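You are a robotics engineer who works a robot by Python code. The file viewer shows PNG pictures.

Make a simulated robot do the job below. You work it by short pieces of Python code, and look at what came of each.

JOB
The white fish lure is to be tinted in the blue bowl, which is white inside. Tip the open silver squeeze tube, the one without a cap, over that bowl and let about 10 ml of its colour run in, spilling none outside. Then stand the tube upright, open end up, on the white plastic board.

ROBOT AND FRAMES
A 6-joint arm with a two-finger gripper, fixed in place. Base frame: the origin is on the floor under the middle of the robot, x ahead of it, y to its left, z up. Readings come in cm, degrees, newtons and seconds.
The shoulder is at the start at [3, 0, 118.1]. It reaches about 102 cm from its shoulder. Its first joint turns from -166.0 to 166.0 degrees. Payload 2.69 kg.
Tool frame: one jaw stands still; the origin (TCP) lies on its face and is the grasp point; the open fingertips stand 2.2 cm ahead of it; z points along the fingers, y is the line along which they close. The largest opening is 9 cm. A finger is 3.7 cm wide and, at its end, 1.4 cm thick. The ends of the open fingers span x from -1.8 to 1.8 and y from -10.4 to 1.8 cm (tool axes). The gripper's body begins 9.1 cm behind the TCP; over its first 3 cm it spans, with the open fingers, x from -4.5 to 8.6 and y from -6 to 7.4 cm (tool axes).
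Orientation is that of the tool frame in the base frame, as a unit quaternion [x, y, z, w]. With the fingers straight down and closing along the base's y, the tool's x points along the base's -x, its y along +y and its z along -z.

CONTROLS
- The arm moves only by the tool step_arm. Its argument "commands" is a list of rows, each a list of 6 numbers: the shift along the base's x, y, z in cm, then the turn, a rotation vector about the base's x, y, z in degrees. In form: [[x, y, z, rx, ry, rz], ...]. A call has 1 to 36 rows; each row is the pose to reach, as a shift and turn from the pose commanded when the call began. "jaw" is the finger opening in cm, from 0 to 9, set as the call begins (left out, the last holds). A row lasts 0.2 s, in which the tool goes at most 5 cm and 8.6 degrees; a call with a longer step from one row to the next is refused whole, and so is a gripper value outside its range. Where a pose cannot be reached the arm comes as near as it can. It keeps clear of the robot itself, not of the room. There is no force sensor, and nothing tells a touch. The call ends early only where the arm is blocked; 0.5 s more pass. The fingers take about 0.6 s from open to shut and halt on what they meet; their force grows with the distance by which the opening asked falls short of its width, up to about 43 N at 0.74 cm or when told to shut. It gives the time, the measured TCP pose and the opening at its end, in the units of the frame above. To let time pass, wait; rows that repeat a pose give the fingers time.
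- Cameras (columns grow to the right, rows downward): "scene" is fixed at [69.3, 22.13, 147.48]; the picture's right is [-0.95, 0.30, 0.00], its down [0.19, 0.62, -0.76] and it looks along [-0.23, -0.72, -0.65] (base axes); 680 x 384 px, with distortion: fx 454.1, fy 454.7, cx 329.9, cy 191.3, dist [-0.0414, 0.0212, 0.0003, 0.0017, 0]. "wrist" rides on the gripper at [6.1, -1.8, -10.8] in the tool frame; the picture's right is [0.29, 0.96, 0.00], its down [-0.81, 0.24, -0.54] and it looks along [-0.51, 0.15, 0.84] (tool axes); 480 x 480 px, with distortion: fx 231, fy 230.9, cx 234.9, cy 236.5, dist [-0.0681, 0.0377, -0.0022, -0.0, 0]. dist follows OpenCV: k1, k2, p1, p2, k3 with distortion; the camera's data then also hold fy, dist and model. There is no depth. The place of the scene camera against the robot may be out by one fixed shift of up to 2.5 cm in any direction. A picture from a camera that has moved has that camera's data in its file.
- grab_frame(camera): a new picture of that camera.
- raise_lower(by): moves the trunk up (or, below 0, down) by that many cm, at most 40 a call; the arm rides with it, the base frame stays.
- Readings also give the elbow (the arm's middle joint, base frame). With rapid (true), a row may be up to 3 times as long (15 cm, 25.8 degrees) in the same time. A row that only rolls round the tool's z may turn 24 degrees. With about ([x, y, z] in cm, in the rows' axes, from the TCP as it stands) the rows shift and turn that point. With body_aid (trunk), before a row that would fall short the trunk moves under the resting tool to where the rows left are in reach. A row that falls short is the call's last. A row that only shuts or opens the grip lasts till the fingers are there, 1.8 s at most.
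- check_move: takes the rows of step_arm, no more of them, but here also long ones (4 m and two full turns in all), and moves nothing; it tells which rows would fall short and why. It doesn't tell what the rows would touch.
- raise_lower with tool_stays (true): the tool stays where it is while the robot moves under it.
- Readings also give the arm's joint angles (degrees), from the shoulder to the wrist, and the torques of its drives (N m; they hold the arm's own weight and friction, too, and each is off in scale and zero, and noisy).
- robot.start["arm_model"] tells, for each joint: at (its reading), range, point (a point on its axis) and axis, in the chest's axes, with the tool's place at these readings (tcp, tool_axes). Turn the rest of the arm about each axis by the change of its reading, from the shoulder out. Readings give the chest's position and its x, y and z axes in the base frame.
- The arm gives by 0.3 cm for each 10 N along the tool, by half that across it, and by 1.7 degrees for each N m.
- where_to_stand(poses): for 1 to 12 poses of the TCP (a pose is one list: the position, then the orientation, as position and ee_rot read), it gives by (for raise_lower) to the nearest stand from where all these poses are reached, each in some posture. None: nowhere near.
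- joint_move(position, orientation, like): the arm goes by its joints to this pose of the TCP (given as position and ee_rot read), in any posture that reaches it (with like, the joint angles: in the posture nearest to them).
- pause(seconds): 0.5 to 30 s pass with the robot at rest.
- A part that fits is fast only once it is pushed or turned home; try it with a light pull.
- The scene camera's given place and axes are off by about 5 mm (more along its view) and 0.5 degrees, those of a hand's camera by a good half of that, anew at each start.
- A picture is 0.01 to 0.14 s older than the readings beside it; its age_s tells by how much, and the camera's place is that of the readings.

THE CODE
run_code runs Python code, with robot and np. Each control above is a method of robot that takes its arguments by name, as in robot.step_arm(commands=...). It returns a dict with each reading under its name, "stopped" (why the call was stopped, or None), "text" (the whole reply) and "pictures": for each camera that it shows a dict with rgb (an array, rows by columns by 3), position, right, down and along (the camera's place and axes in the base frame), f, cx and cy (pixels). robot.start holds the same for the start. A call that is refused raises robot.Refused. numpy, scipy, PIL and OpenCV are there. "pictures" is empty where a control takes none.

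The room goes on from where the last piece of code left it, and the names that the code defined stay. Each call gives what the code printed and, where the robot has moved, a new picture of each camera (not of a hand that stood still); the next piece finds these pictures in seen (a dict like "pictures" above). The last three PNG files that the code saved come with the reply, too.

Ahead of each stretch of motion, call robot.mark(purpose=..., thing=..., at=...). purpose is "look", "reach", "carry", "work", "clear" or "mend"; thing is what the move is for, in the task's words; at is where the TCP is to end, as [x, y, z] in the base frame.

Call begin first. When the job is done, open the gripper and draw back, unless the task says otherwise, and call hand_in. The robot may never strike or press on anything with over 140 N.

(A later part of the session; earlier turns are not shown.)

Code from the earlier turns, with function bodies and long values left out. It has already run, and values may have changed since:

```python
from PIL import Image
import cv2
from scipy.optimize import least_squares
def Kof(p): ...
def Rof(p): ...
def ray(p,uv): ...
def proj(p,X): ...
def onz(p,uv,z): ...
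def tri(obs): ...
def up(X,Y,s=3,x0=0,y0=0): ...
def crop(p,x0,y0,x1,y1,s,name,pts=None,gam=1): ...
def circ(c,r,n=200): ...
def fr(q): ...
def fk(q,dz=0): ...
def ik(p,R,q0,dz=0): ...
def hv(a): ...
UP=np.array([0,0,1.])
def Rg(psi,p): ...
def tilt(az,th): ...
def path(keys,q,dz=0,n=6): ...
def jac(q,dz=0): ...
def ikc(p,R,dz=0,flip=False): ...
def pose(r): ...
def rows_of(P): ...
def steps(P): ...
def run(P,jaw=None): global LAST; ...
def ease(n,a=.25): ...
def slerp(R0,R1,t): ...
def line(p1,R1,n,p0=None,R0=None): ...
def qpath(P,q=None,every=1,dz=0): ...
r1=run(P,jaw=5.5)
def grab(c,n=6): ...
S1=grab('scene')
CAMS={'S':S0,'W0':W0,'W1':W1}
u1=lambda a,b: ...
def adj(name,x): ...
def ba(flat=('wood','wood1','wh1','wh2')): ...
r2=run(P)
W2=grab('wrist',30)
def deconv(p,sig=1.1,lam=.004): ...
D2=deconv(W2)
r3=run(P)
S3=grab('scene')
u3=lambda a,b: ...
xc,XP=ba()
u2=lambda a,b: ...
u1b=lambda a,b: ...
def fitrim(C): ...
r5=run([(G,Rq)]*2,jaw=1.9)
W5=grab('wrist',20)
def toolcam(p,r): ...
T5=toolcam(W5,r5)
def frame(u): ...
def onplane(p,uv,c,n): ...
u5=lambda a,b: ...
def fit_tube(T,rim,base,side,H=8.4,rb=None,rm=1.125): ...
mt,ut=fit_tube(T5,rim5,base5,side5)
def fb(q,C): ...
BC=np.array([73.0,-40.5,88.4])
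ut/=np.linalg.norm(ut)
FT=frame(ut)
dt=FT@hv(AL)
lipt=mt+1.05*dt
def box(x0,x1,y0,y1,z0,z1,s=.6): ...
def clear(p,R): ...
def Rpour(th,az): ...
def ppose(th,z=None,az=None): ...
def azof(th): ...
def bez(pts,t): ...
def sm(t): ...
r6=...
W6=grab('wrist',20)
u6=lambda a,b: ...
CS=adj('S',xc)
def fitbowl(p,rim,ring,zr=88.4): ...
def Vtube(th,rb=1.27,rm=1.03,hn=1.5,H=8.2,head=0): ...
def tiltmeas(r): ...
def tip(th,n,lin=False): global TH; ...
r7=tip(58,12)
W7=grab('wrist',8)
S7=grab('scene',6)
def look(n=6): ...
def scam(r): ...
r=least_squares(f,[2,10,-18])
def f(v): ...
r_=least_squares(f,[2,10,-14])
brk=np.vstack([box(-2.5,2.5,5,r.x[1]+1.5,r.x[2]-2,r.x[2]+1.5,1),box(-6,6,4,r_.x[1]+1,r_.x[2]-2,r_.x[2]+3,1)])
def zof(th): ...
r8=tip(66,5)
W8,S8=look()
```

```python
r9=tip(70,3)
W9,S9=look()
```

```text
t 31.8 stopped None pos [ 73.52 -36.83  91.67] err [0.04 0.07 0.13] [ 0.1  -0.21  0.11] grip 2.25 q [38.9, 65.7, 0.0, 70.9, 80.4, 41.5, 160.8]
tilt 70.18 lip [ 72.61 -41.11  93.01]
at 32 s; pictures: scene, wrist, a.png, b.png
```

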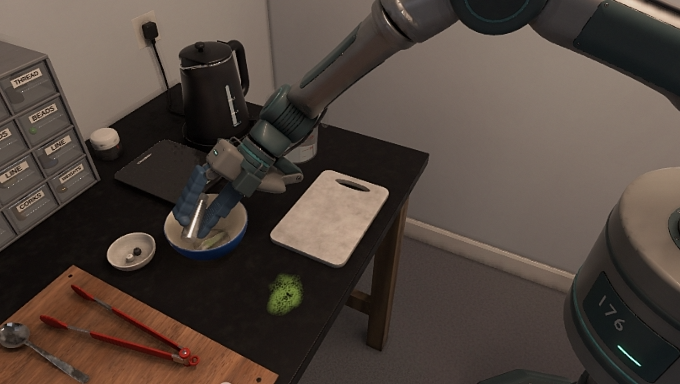

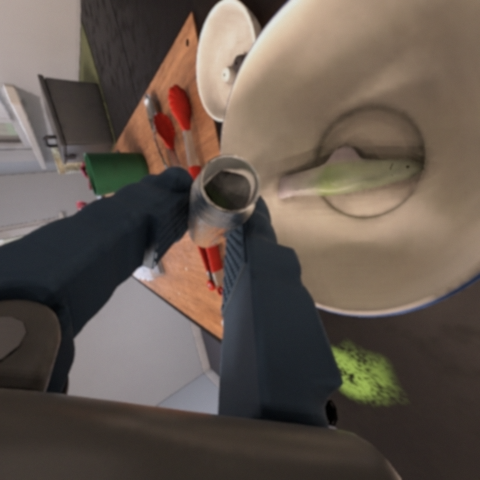

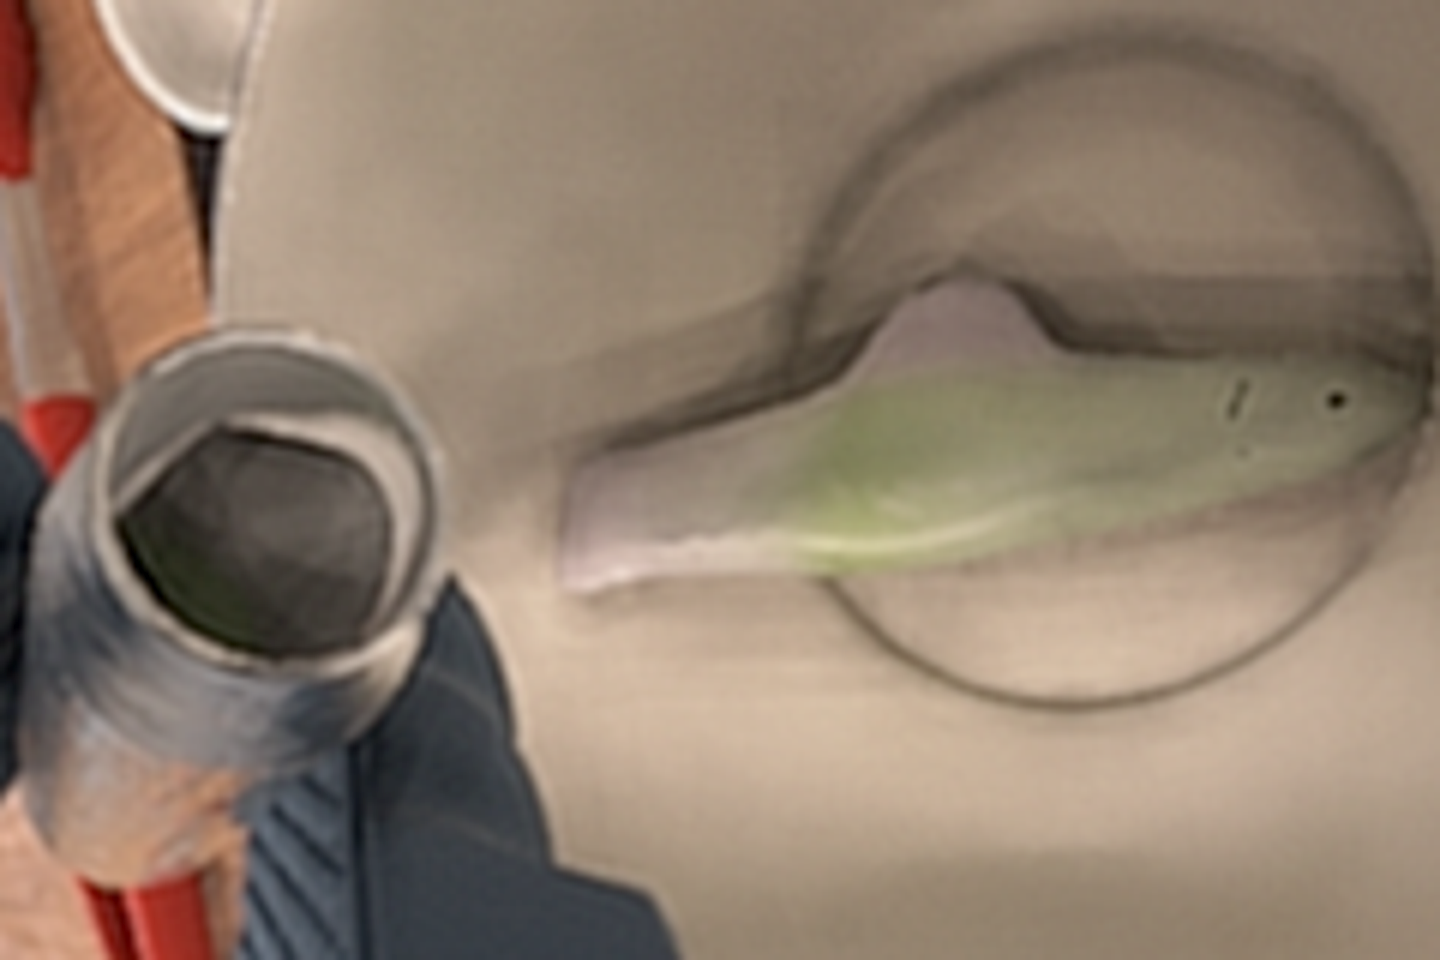

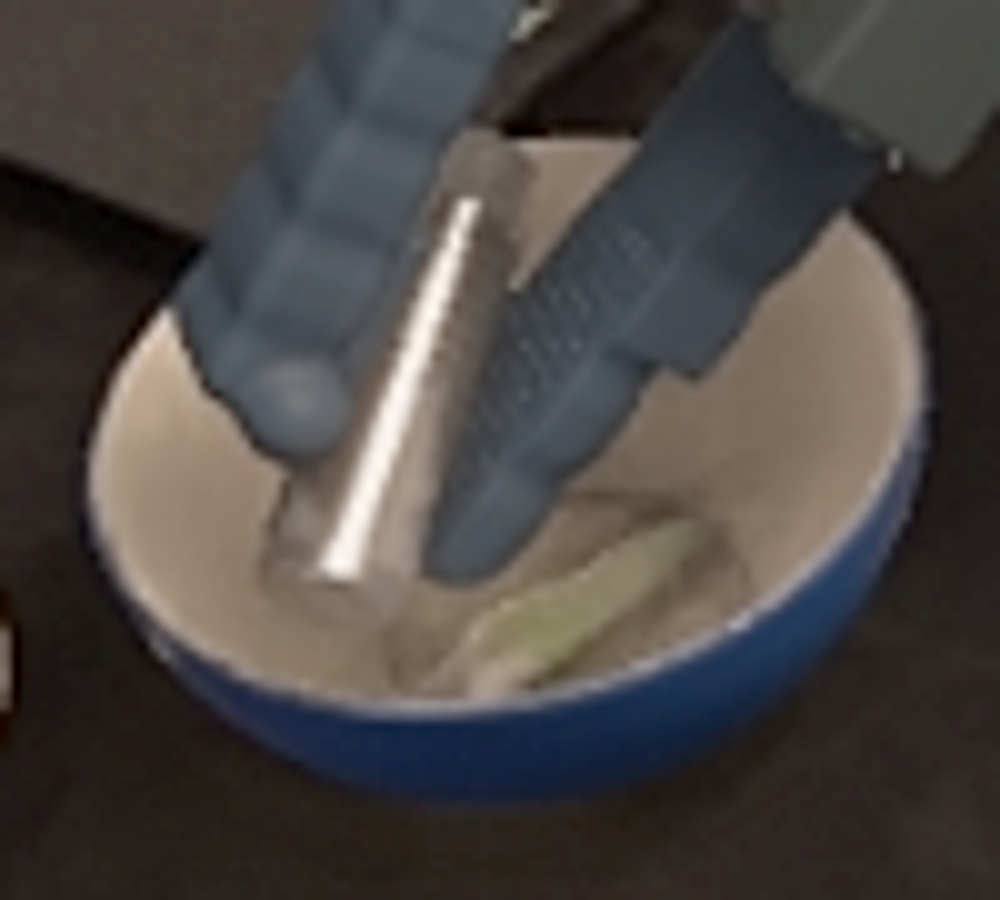

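```python
W9=grab('wrist',25)
def necks(L,name,s=9,gam=.8,pts=None):
    ims=[]
    for i,p in enumerate(L):
        crop(deconv(p,lam=.006),195,148,270,223,s,'_t.png',gam=gam,pts=None if pts is None else pts[i]);ims.append(np.array(Image.open('_t.png')))
    while len(ims)%3: ims.append(ims[0]*0)
    Image.fromarray(np.vstack([np.hstack(ims[i:i+3]) for i in range(0,len(ims),3)])).save(name)
import os
necks([W5,W6,W7,W8,W9],'n.png');os.remove('_t.png')
crop(deconv(W9,lam=.004),195,148,270,223,16,'c.png',gam=.9,pts=proj(T5,[mt+1.03*dt-d*ut+d*.16*dt for d in(0,.5,1,1.5)]))
```

```text
at 32 s; pictures: c.png
```

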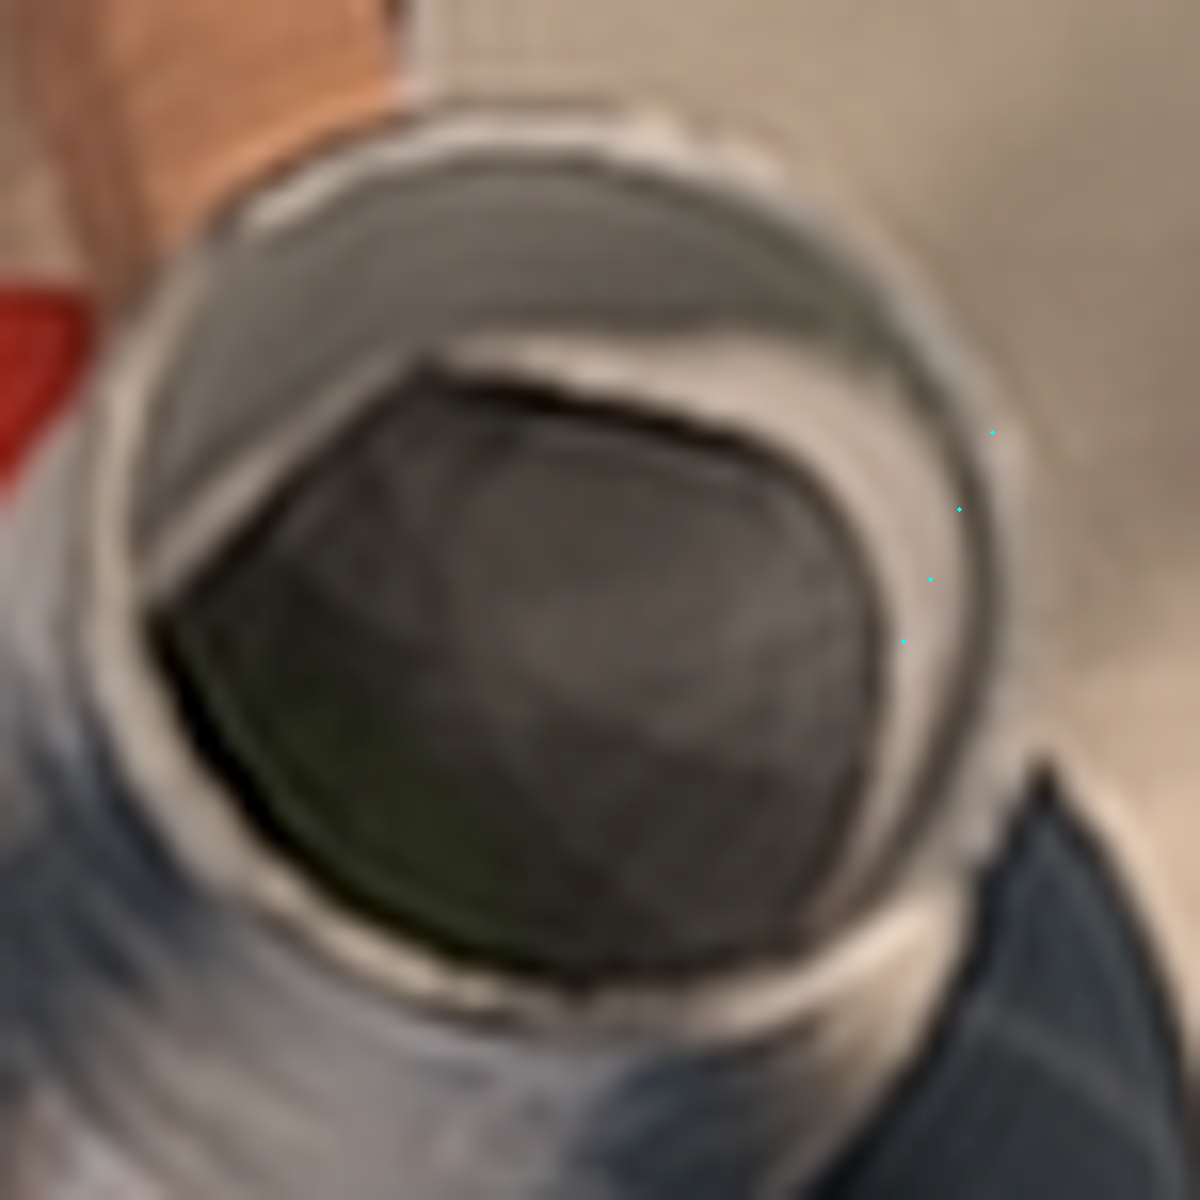

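View /workdir/runs/start0/n.png

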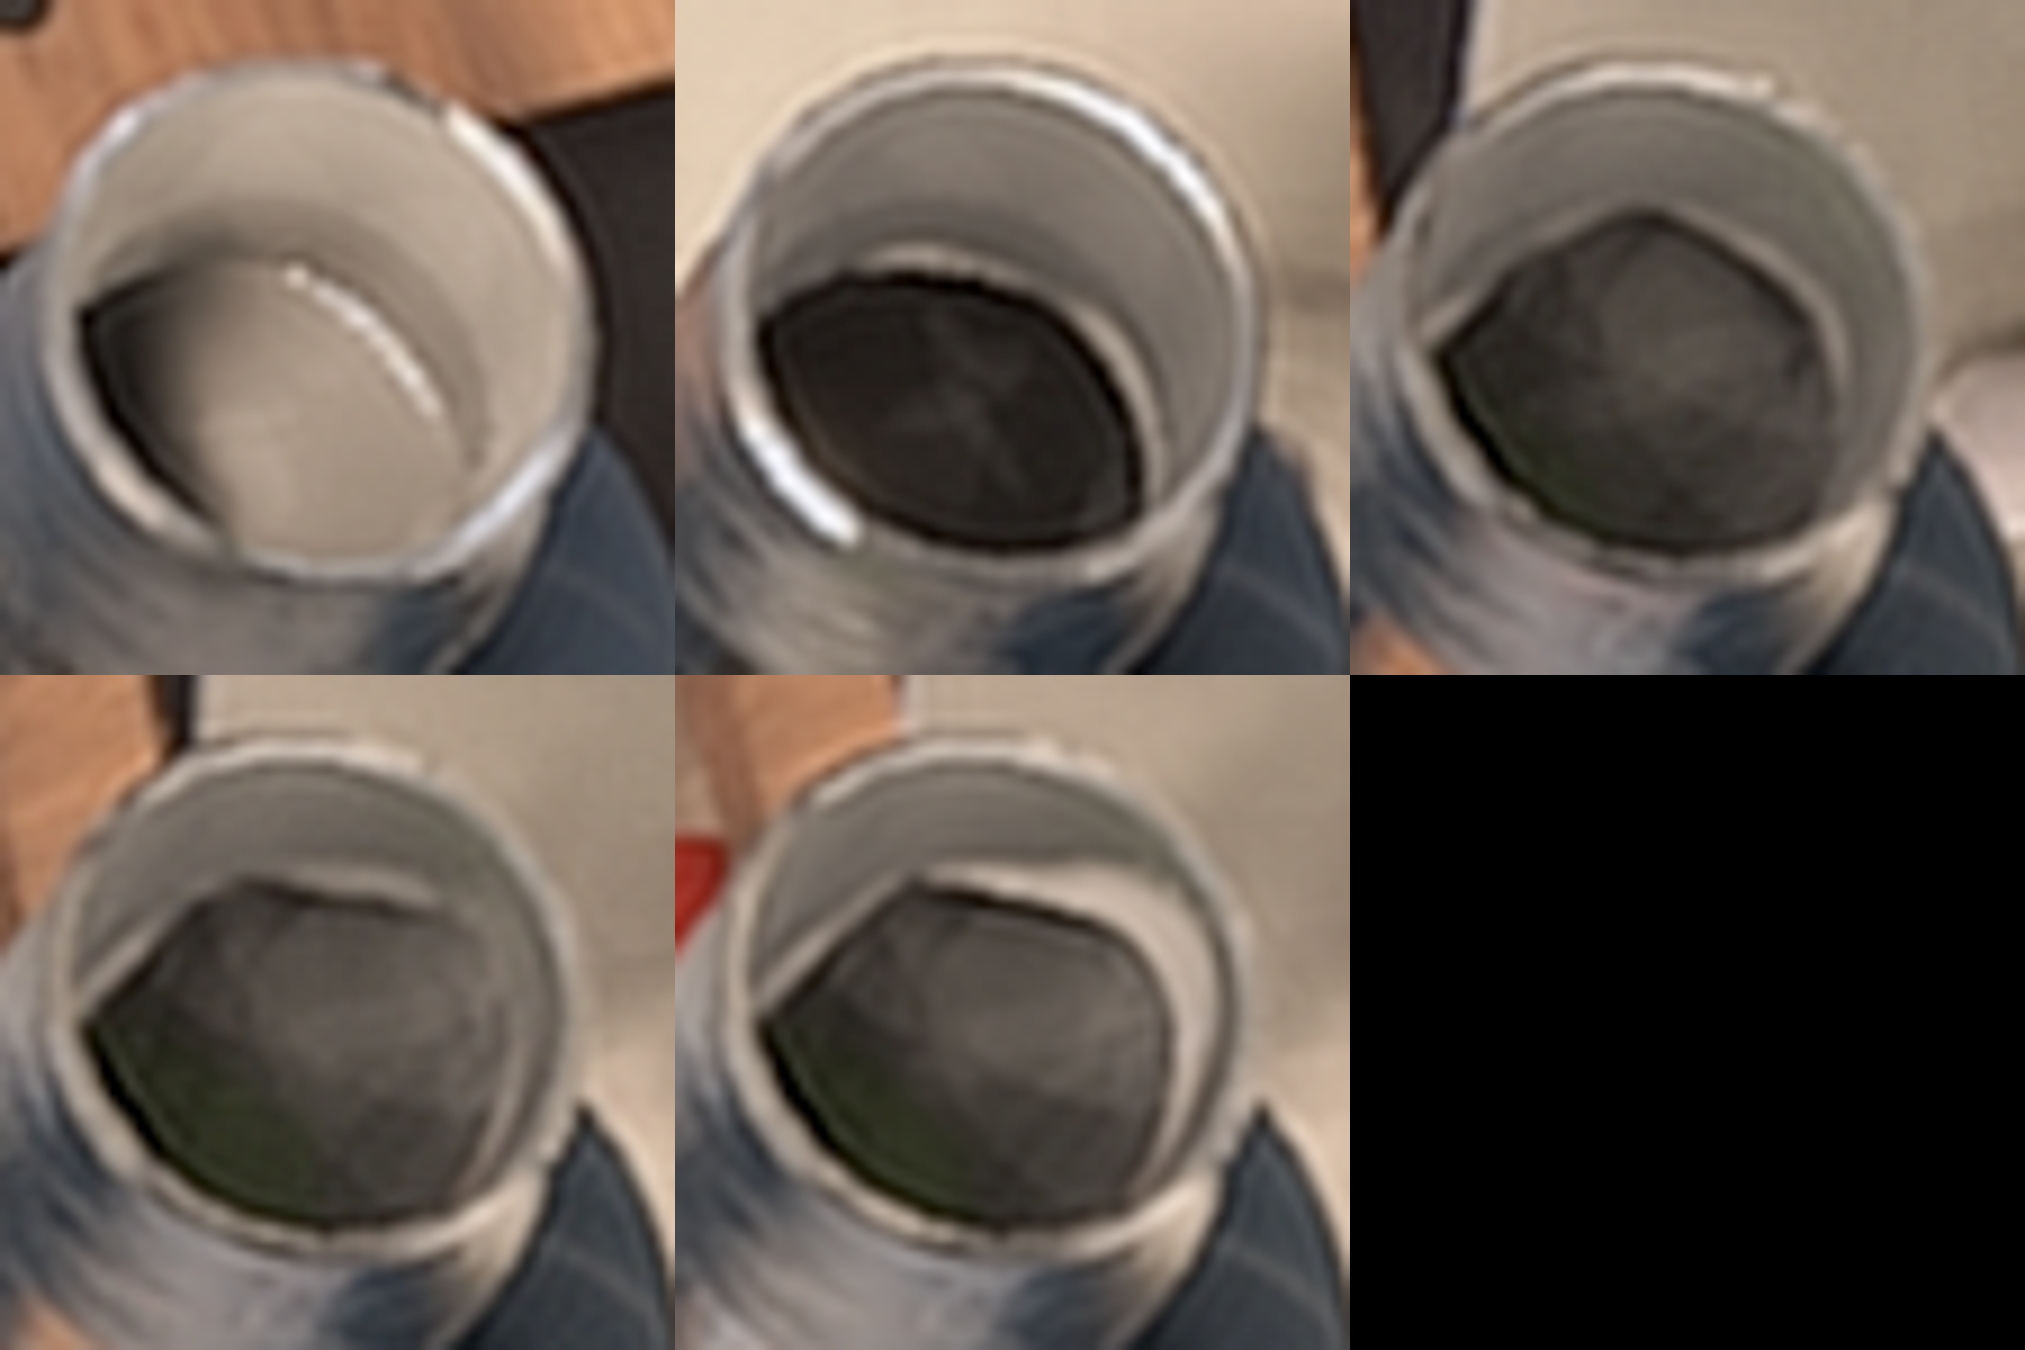

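```python
def rin(s,rb=1.27,rm=1.03,hn=1.5): return np.where(s<hn,rm+(rb-rm)*s/hn,rb)
def outline(r,d):
    n=pose(r)[1].T@UP;c=mt-d*ut;out=[]
    s=np.linspace(0,8.2,821)
    for a in range(-170,130,6):
        X=mt-s[:,None]*ut+rin(s)[:,None]*(FT@hv(a));h=(X-c)@n;i=np.argmin(np.abs(h))
        if abs(h[i])<.02: out.append(X[i])
    return np.array(out)
necks([W5,W6,W7,W8,W9],'_n.png',s=7,pts=[proj(T5,outline(r,3.3)) for r in(r5,r6,r7,r8,r9)]);os.remove('_t.png');os.rename('_n.png','n.png')
T2=toolcam(W2,r2);C2=W2
m2=np.r_[64.14,-14.47,89.84]
crop(D2,171,196,231,260,16,'c.png',np.vstack([proj(W2,circ(m2-[0,0,d],r,50)) for d,r in((0,1.125),(3.3,1.27))]),gam=.8)
```

```text
at 32 s; pictures: n.png, c.png
```

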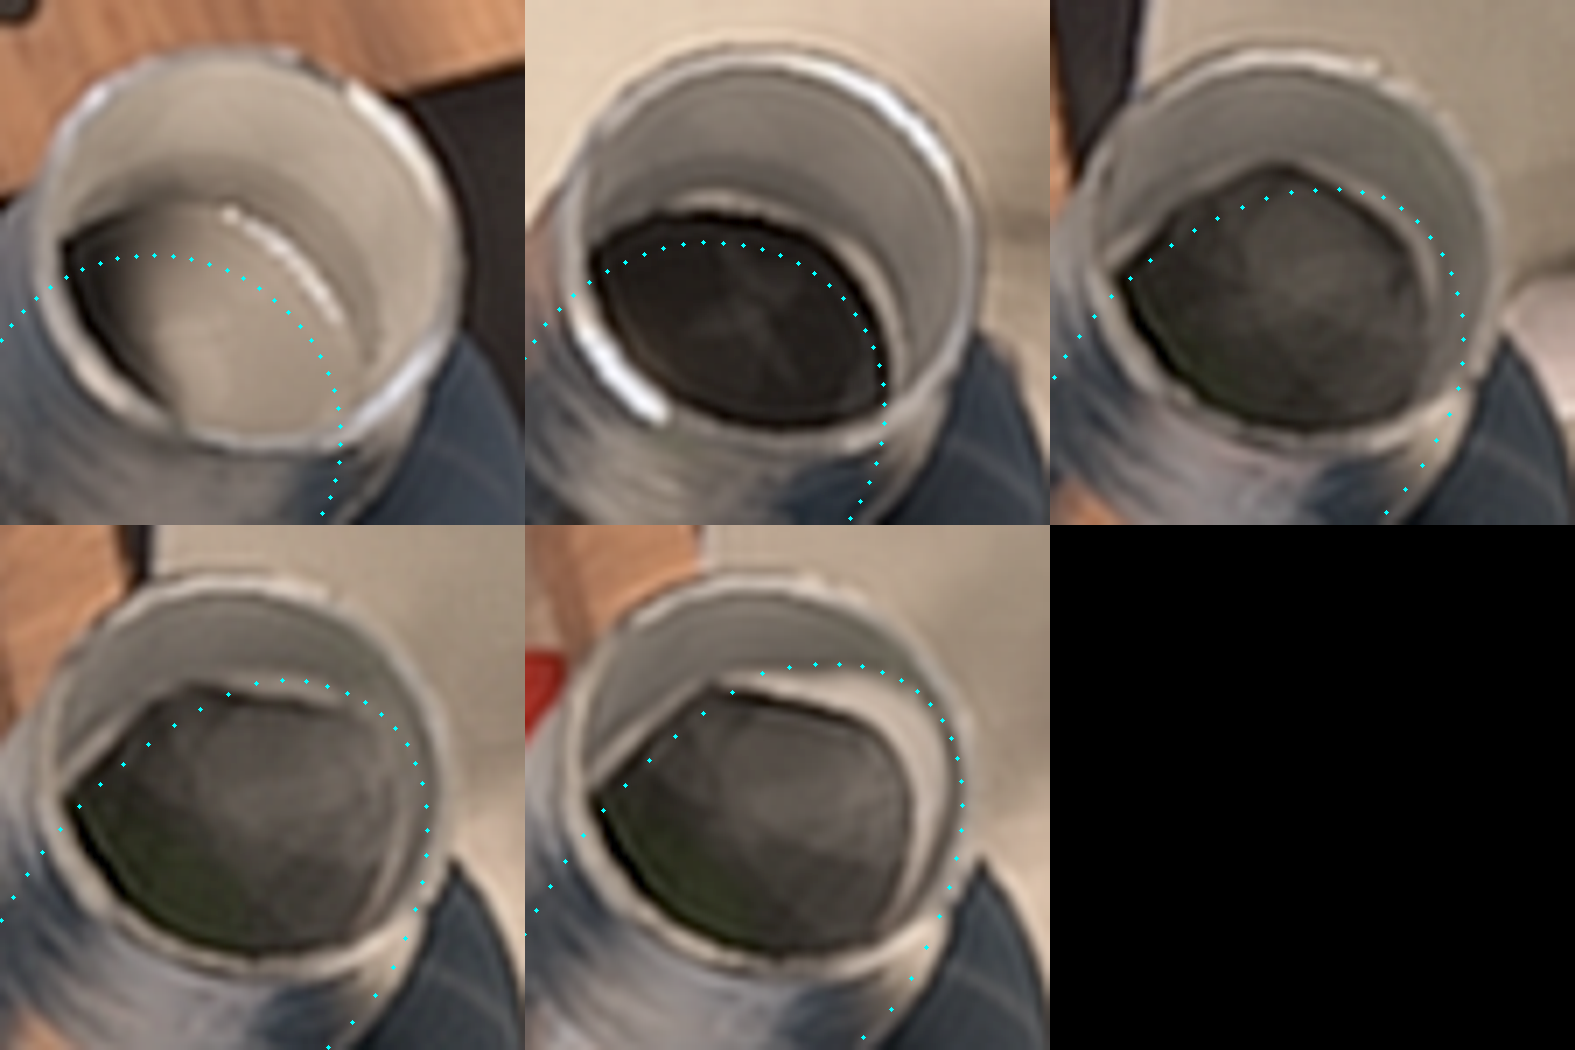

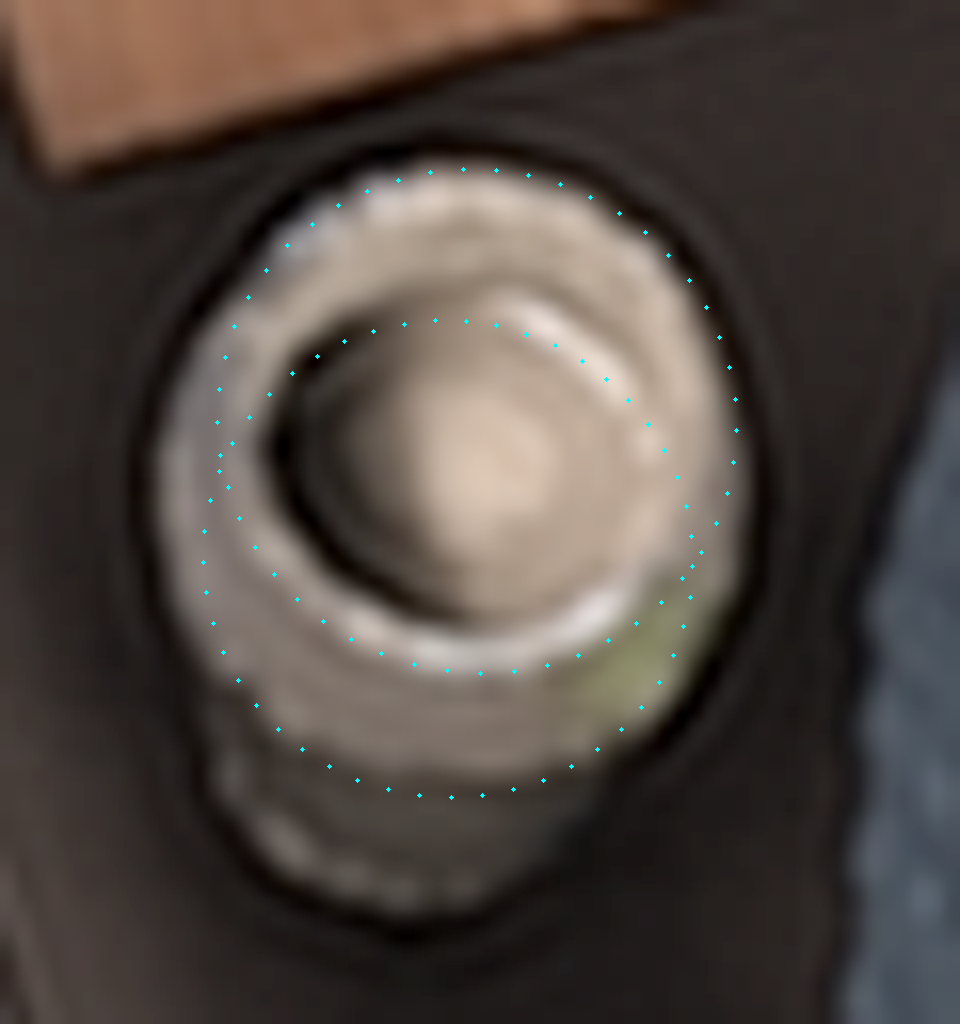

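```python
def rect(p,c=(73.05,-40.4),z=82.2,half=5.5,n=660):
    g=np.linspace(-half,half,n);X,Y=np.meshgrid(c[0]+g,c[1]-g)
    uv=proj(p,np.c_[X.ravel(),Y.ravel(),np.full(n*n,z)]).astype(np.float32)
    return cv2.remap(p['rgb'],uv[:,0].reshape(n,n),uv[:,1].reshape(n,n),cv2.INTER_CUBIC)
def wadj(p):
    CAMS['Wx']=p;q=adj('Wx',xc);del CAMS['Wx'];return q
def rects(L,name,k=1.8):
    ims=[rect(wadj(deconv(p,lam=.012))).astype(float) for p in L]
    ims=[np.clip((i/np.median(i)-1)*140*k+140,0,255).astype(np.uint8) for i in ims]
    while len(ims)%2: ims.append(ims[0]*0)
    Image.fromarray(np.vstack([np.hstack(ims[i:i+2]) for i in range(0,len(ims),2)])).save(name)
rects([W7,W8,W9],'a.png')
D9=deconv(W9,lam=.006);im=D9['rgb'].astype(float);D9['rgb']=np.clip((im-140)*2.2+140,0,255).astype(np.uint8)
pm,Rm=pose(r9);lp=pm+Rm@lipt
crop(D9,230,90,450,250,7,'b.png',pts=proj(wadj(W9),[lp-[0,0,d] for d in(0,2,4,6,8,10.8)]))
```

```text
at 32 s; pictures: a.png, b.png
```

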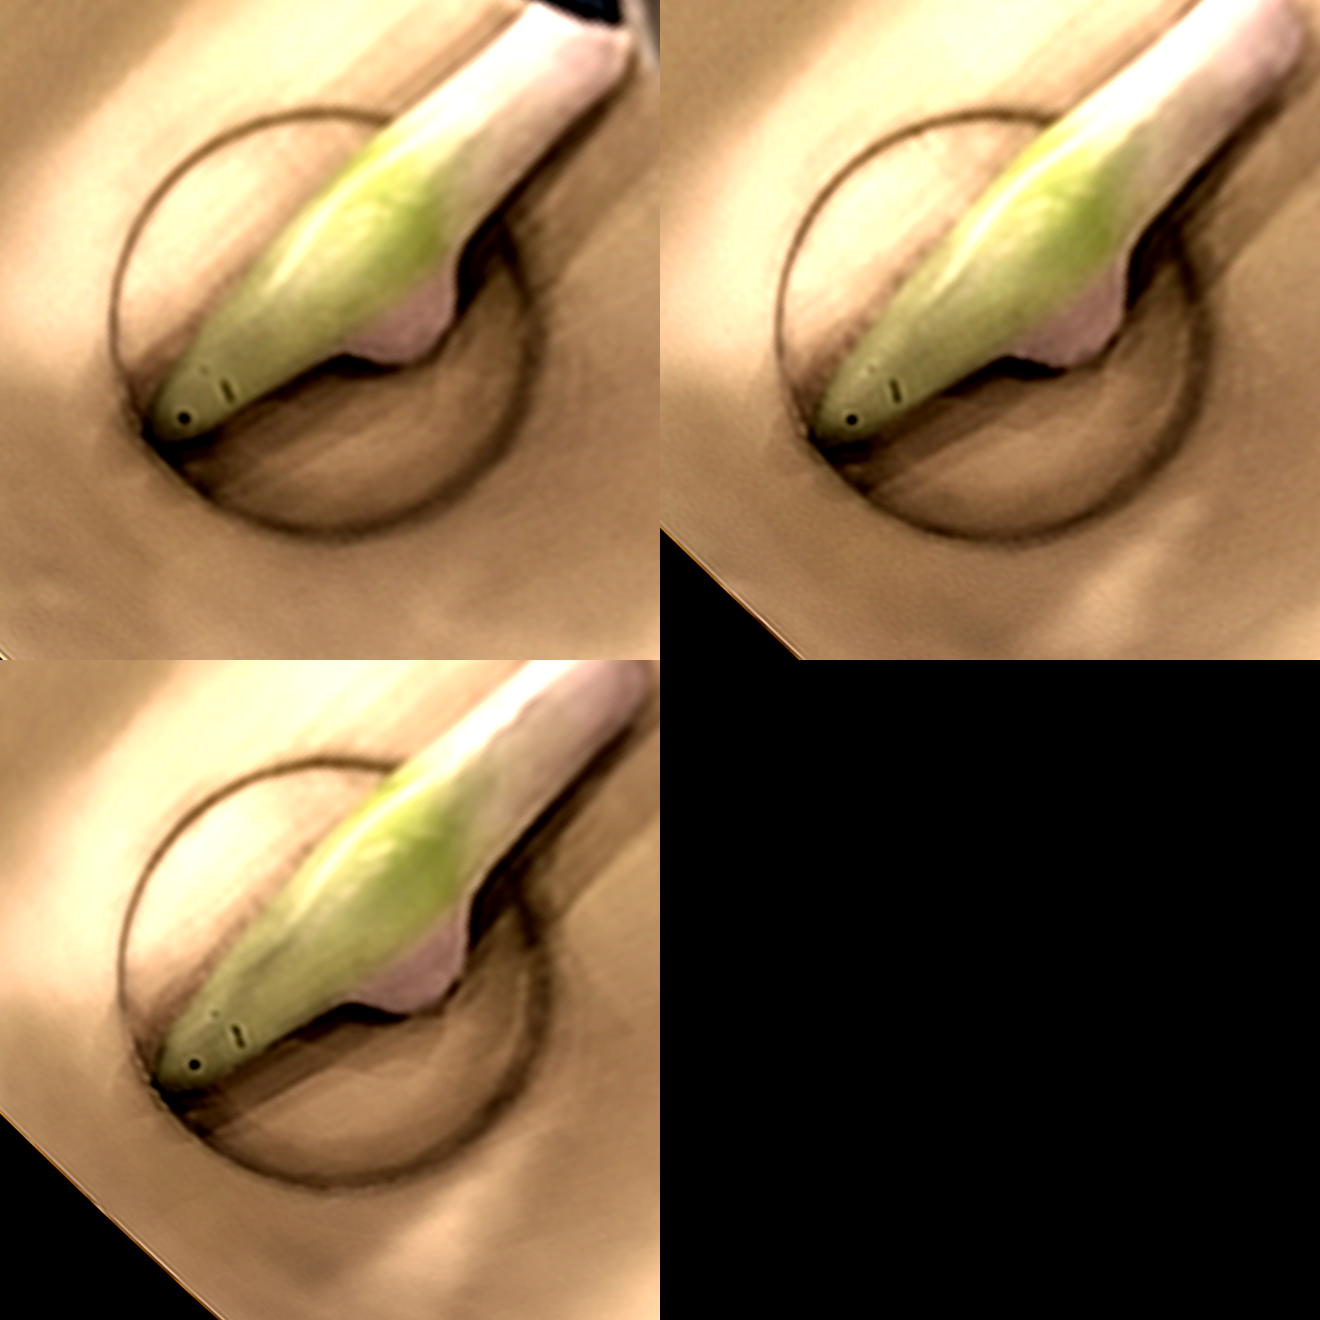

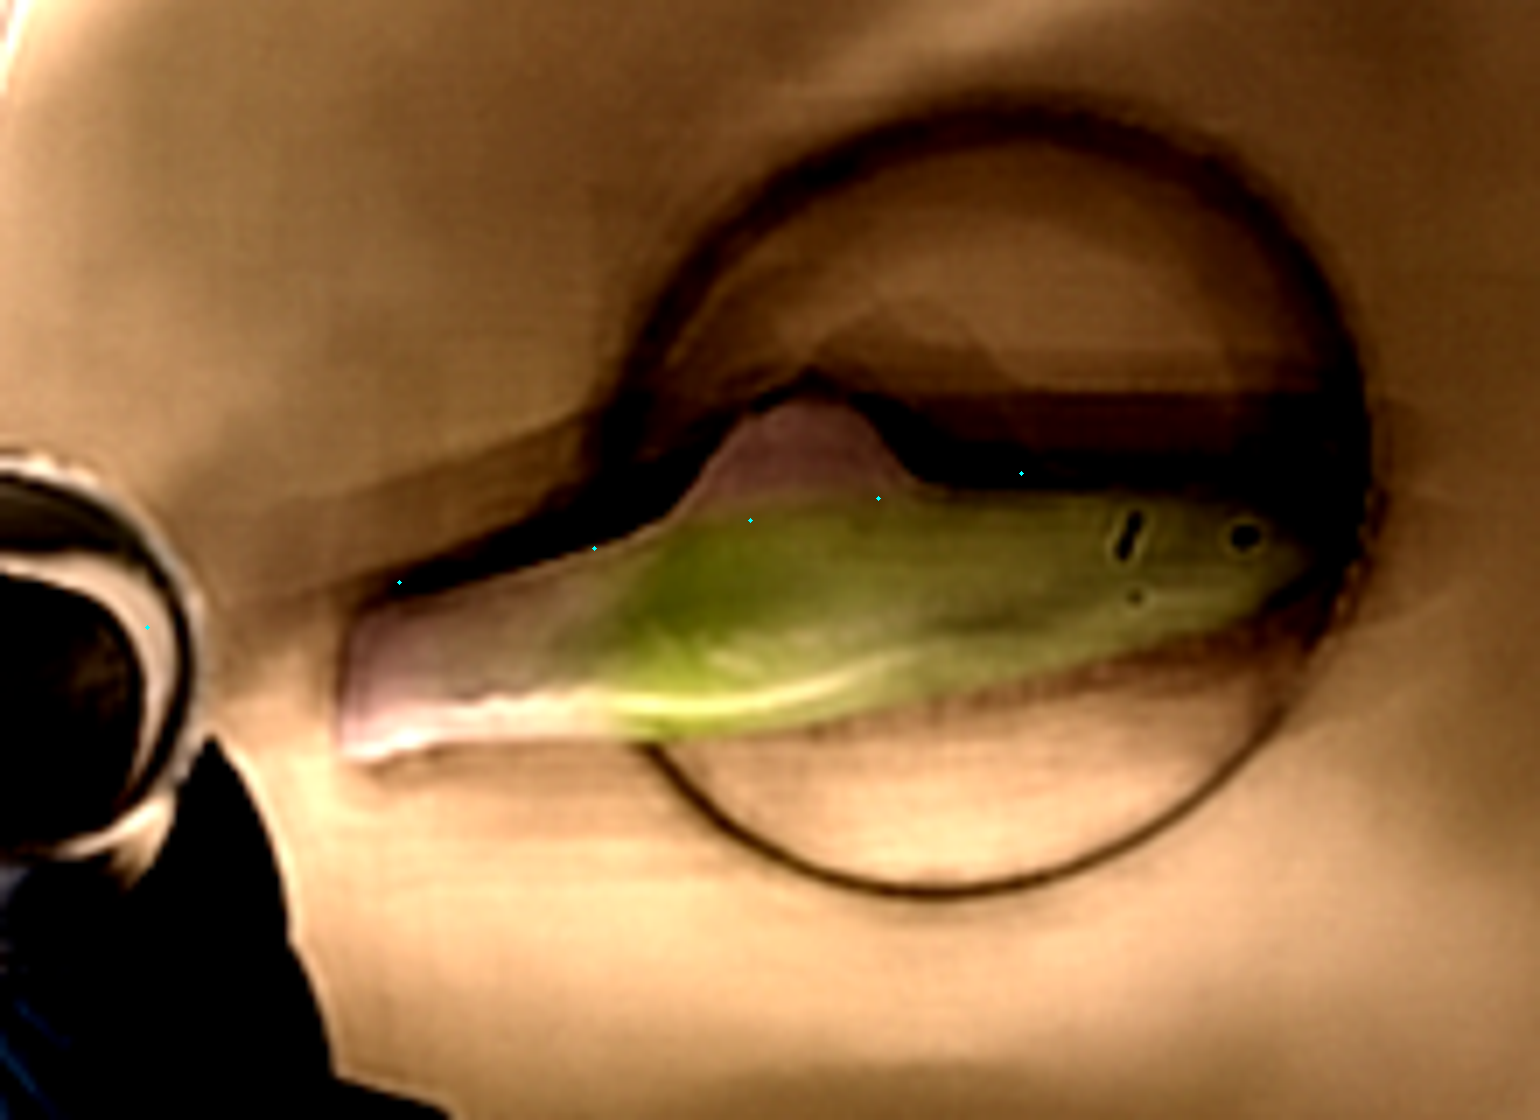

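```python
def series(n=6,dtm=.25):
    import time
    L=[]
    for i in range(n):
        g=robot.grab_frame(camera='wrist');L.append((g.get('t'),g['pictures']['wrist']))
    return L
def strip(L,name,box=(190,80,460,240),s=3):
    ims=[]
    for t,p in L:
        im=np.array(Image.fromarray(p['rgb'][box[1]:box[3],box[0]:box[2]]).resize(((box[2]-box[0])*s,(box[3]-box[1])*s),Image.BICUBIC));im=np.clip((im-130.)*1.4+140,0,255).astype(np.uint8)
        cv2.putText(im,str(t),(5,25),0,.8,(255,0,0),2);ims.append(im)
    while len(ims)%2: ims.append(ims[0]*0)
    Image.fromarray(np.vstack([np.hstack(ims[i:i+2]) for i in range(0,len(ims),2)])).save(name)
def look(n=8):
    Wn=grab('wrist',n);Sn=grab('scene',4)
    crop(deconv(Wn,lam=.01),190,70,470,240,5,'a.png',gam=.8)
    crop(Sn,155,180,255,270,10,'b.png',gam=.7)
    return Wn,Sn
r10=tip(72.5,2)
L10=series(4);strip(L10,'c.png')
W10,S10=look()
```

```text
t 32.6 stopped None pos [ 73.55 -36.82  91.72] err [0.04 0.03 0.19] [ 0.15 -0.11  0.15] grip 2.25 q [39.4, 66.5, 0.0, 70.0, 81.3, 43.8, 161.3]
tilt 72.69 lip [ 72.63 -41.15  92.87]
at 35 s; pictures: scene, wrist, c.png, a.png, b.png
```

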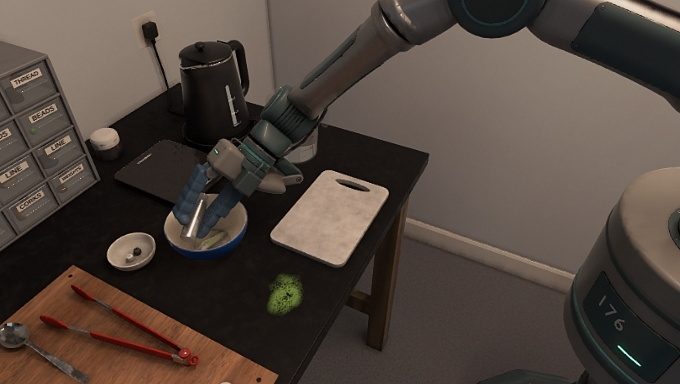

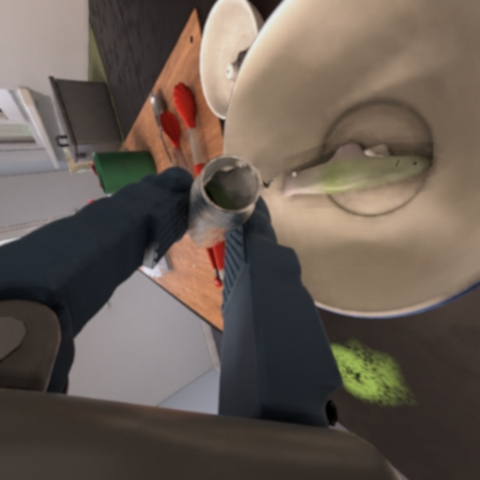

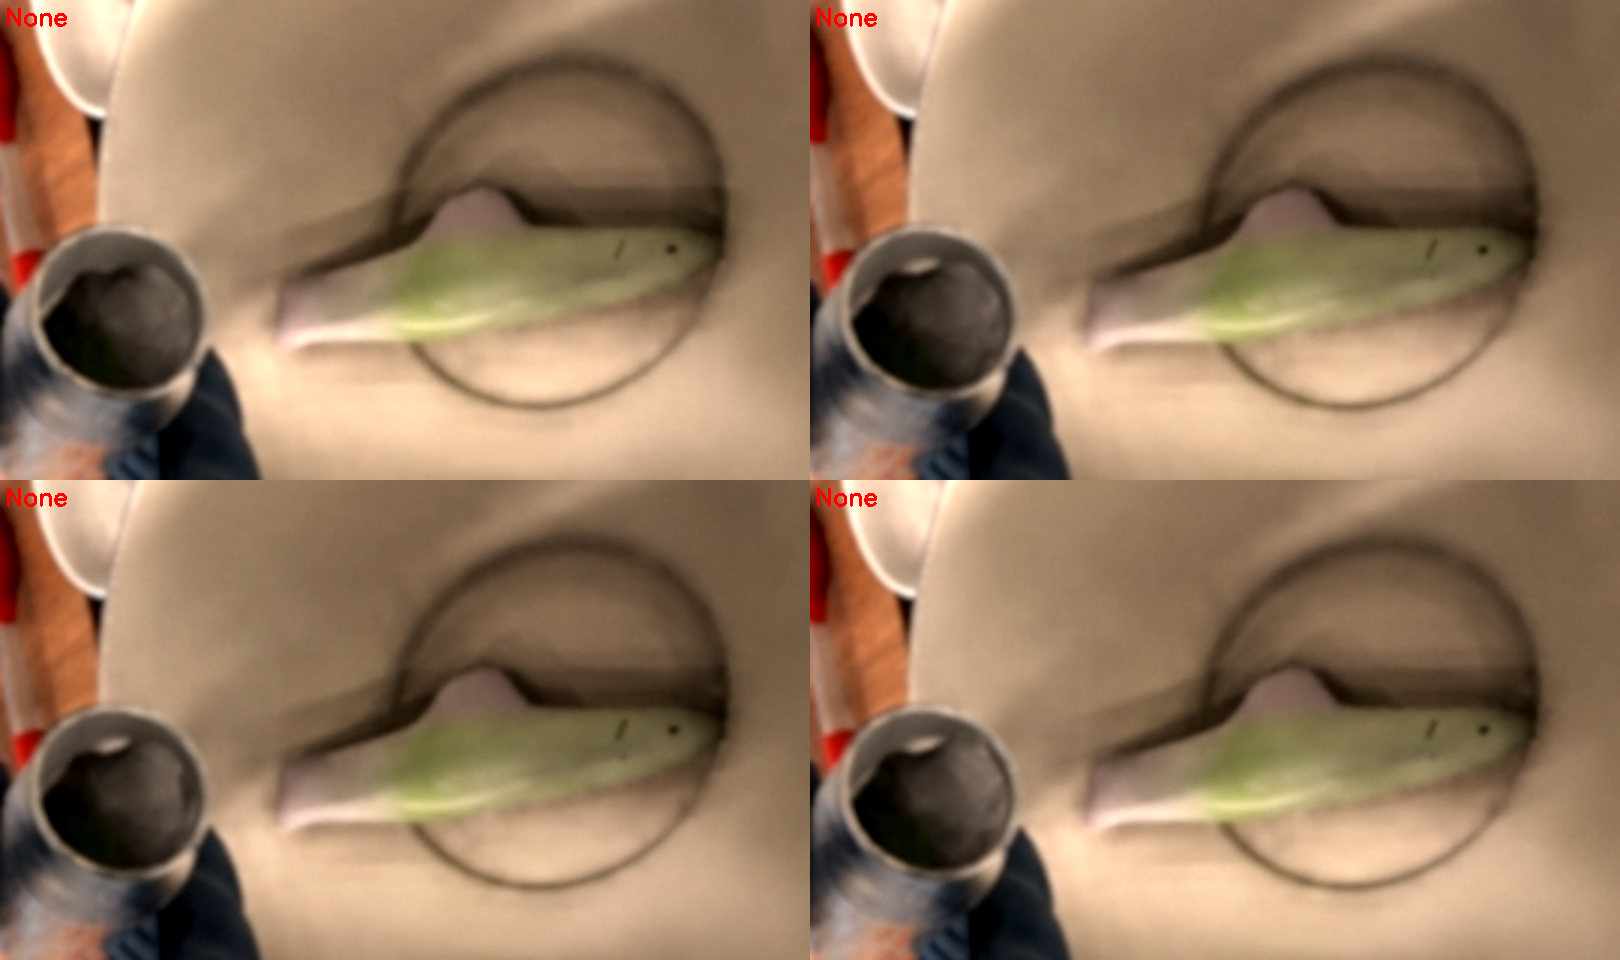

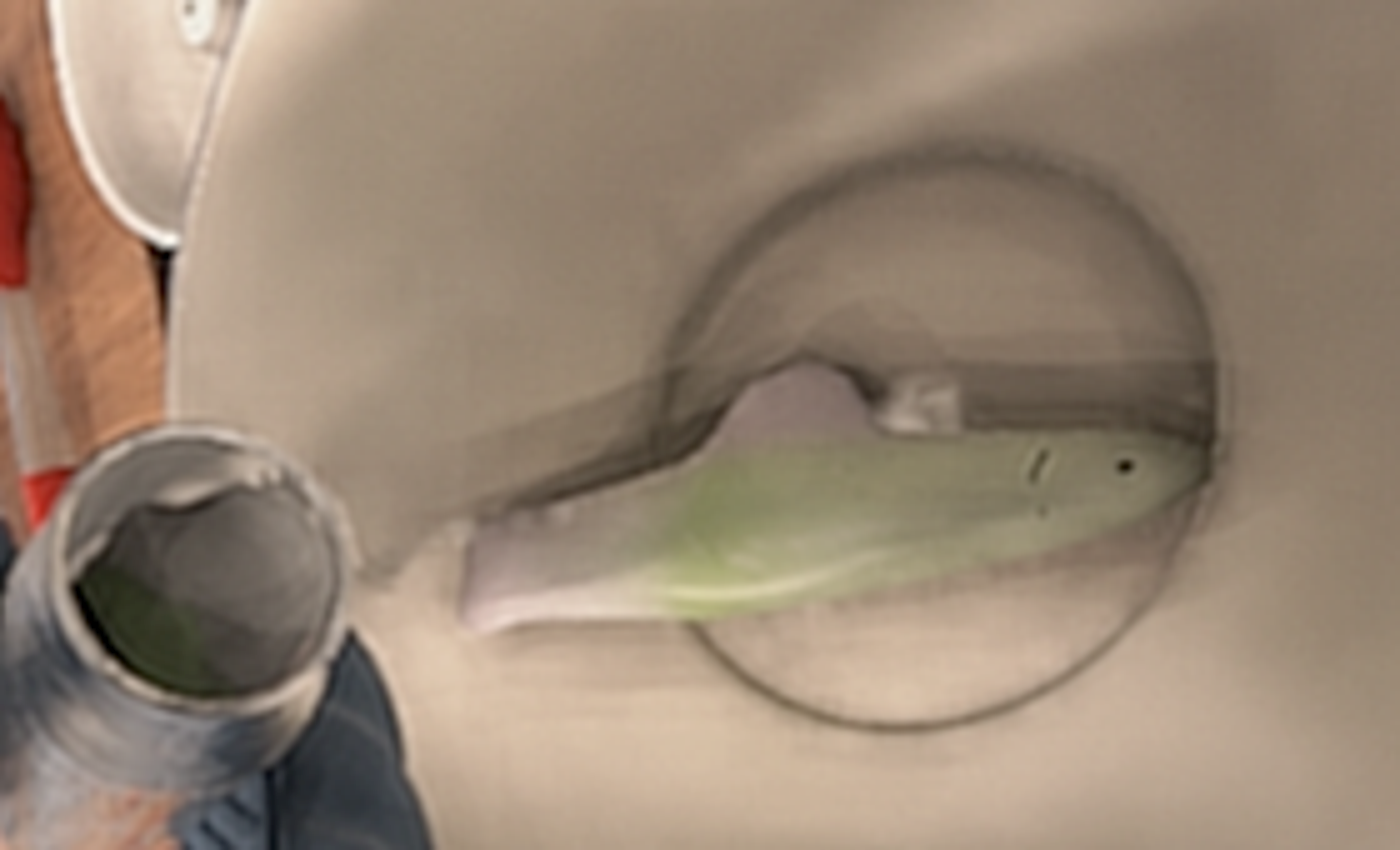

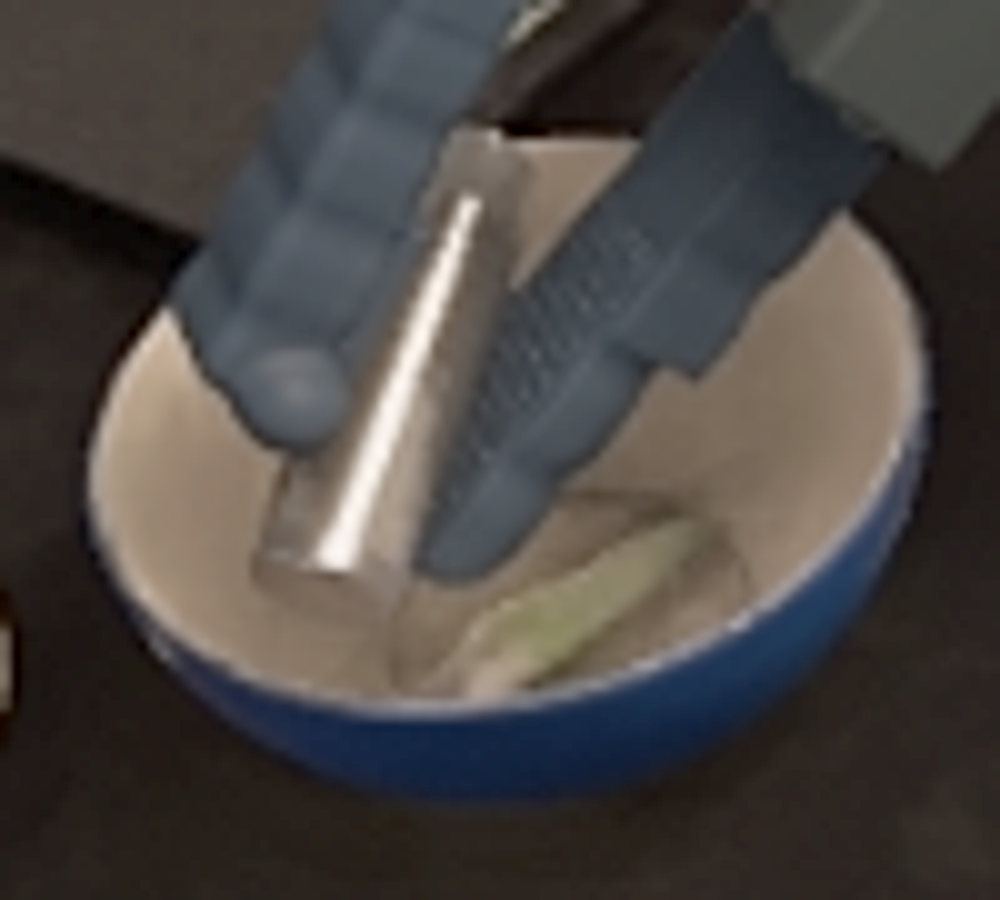

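```python
L11=series(6);strip(L11,'c.png')
W11=grab('wrist',4)
crop(deconv(W11,lam=.015),190,70,470,240,5,'a.png',gam=.8)
print(robot.grab_frame(camera='wrist')['text'])
```

```text
taken
at 41 s; pictures: c.png, a.png
```

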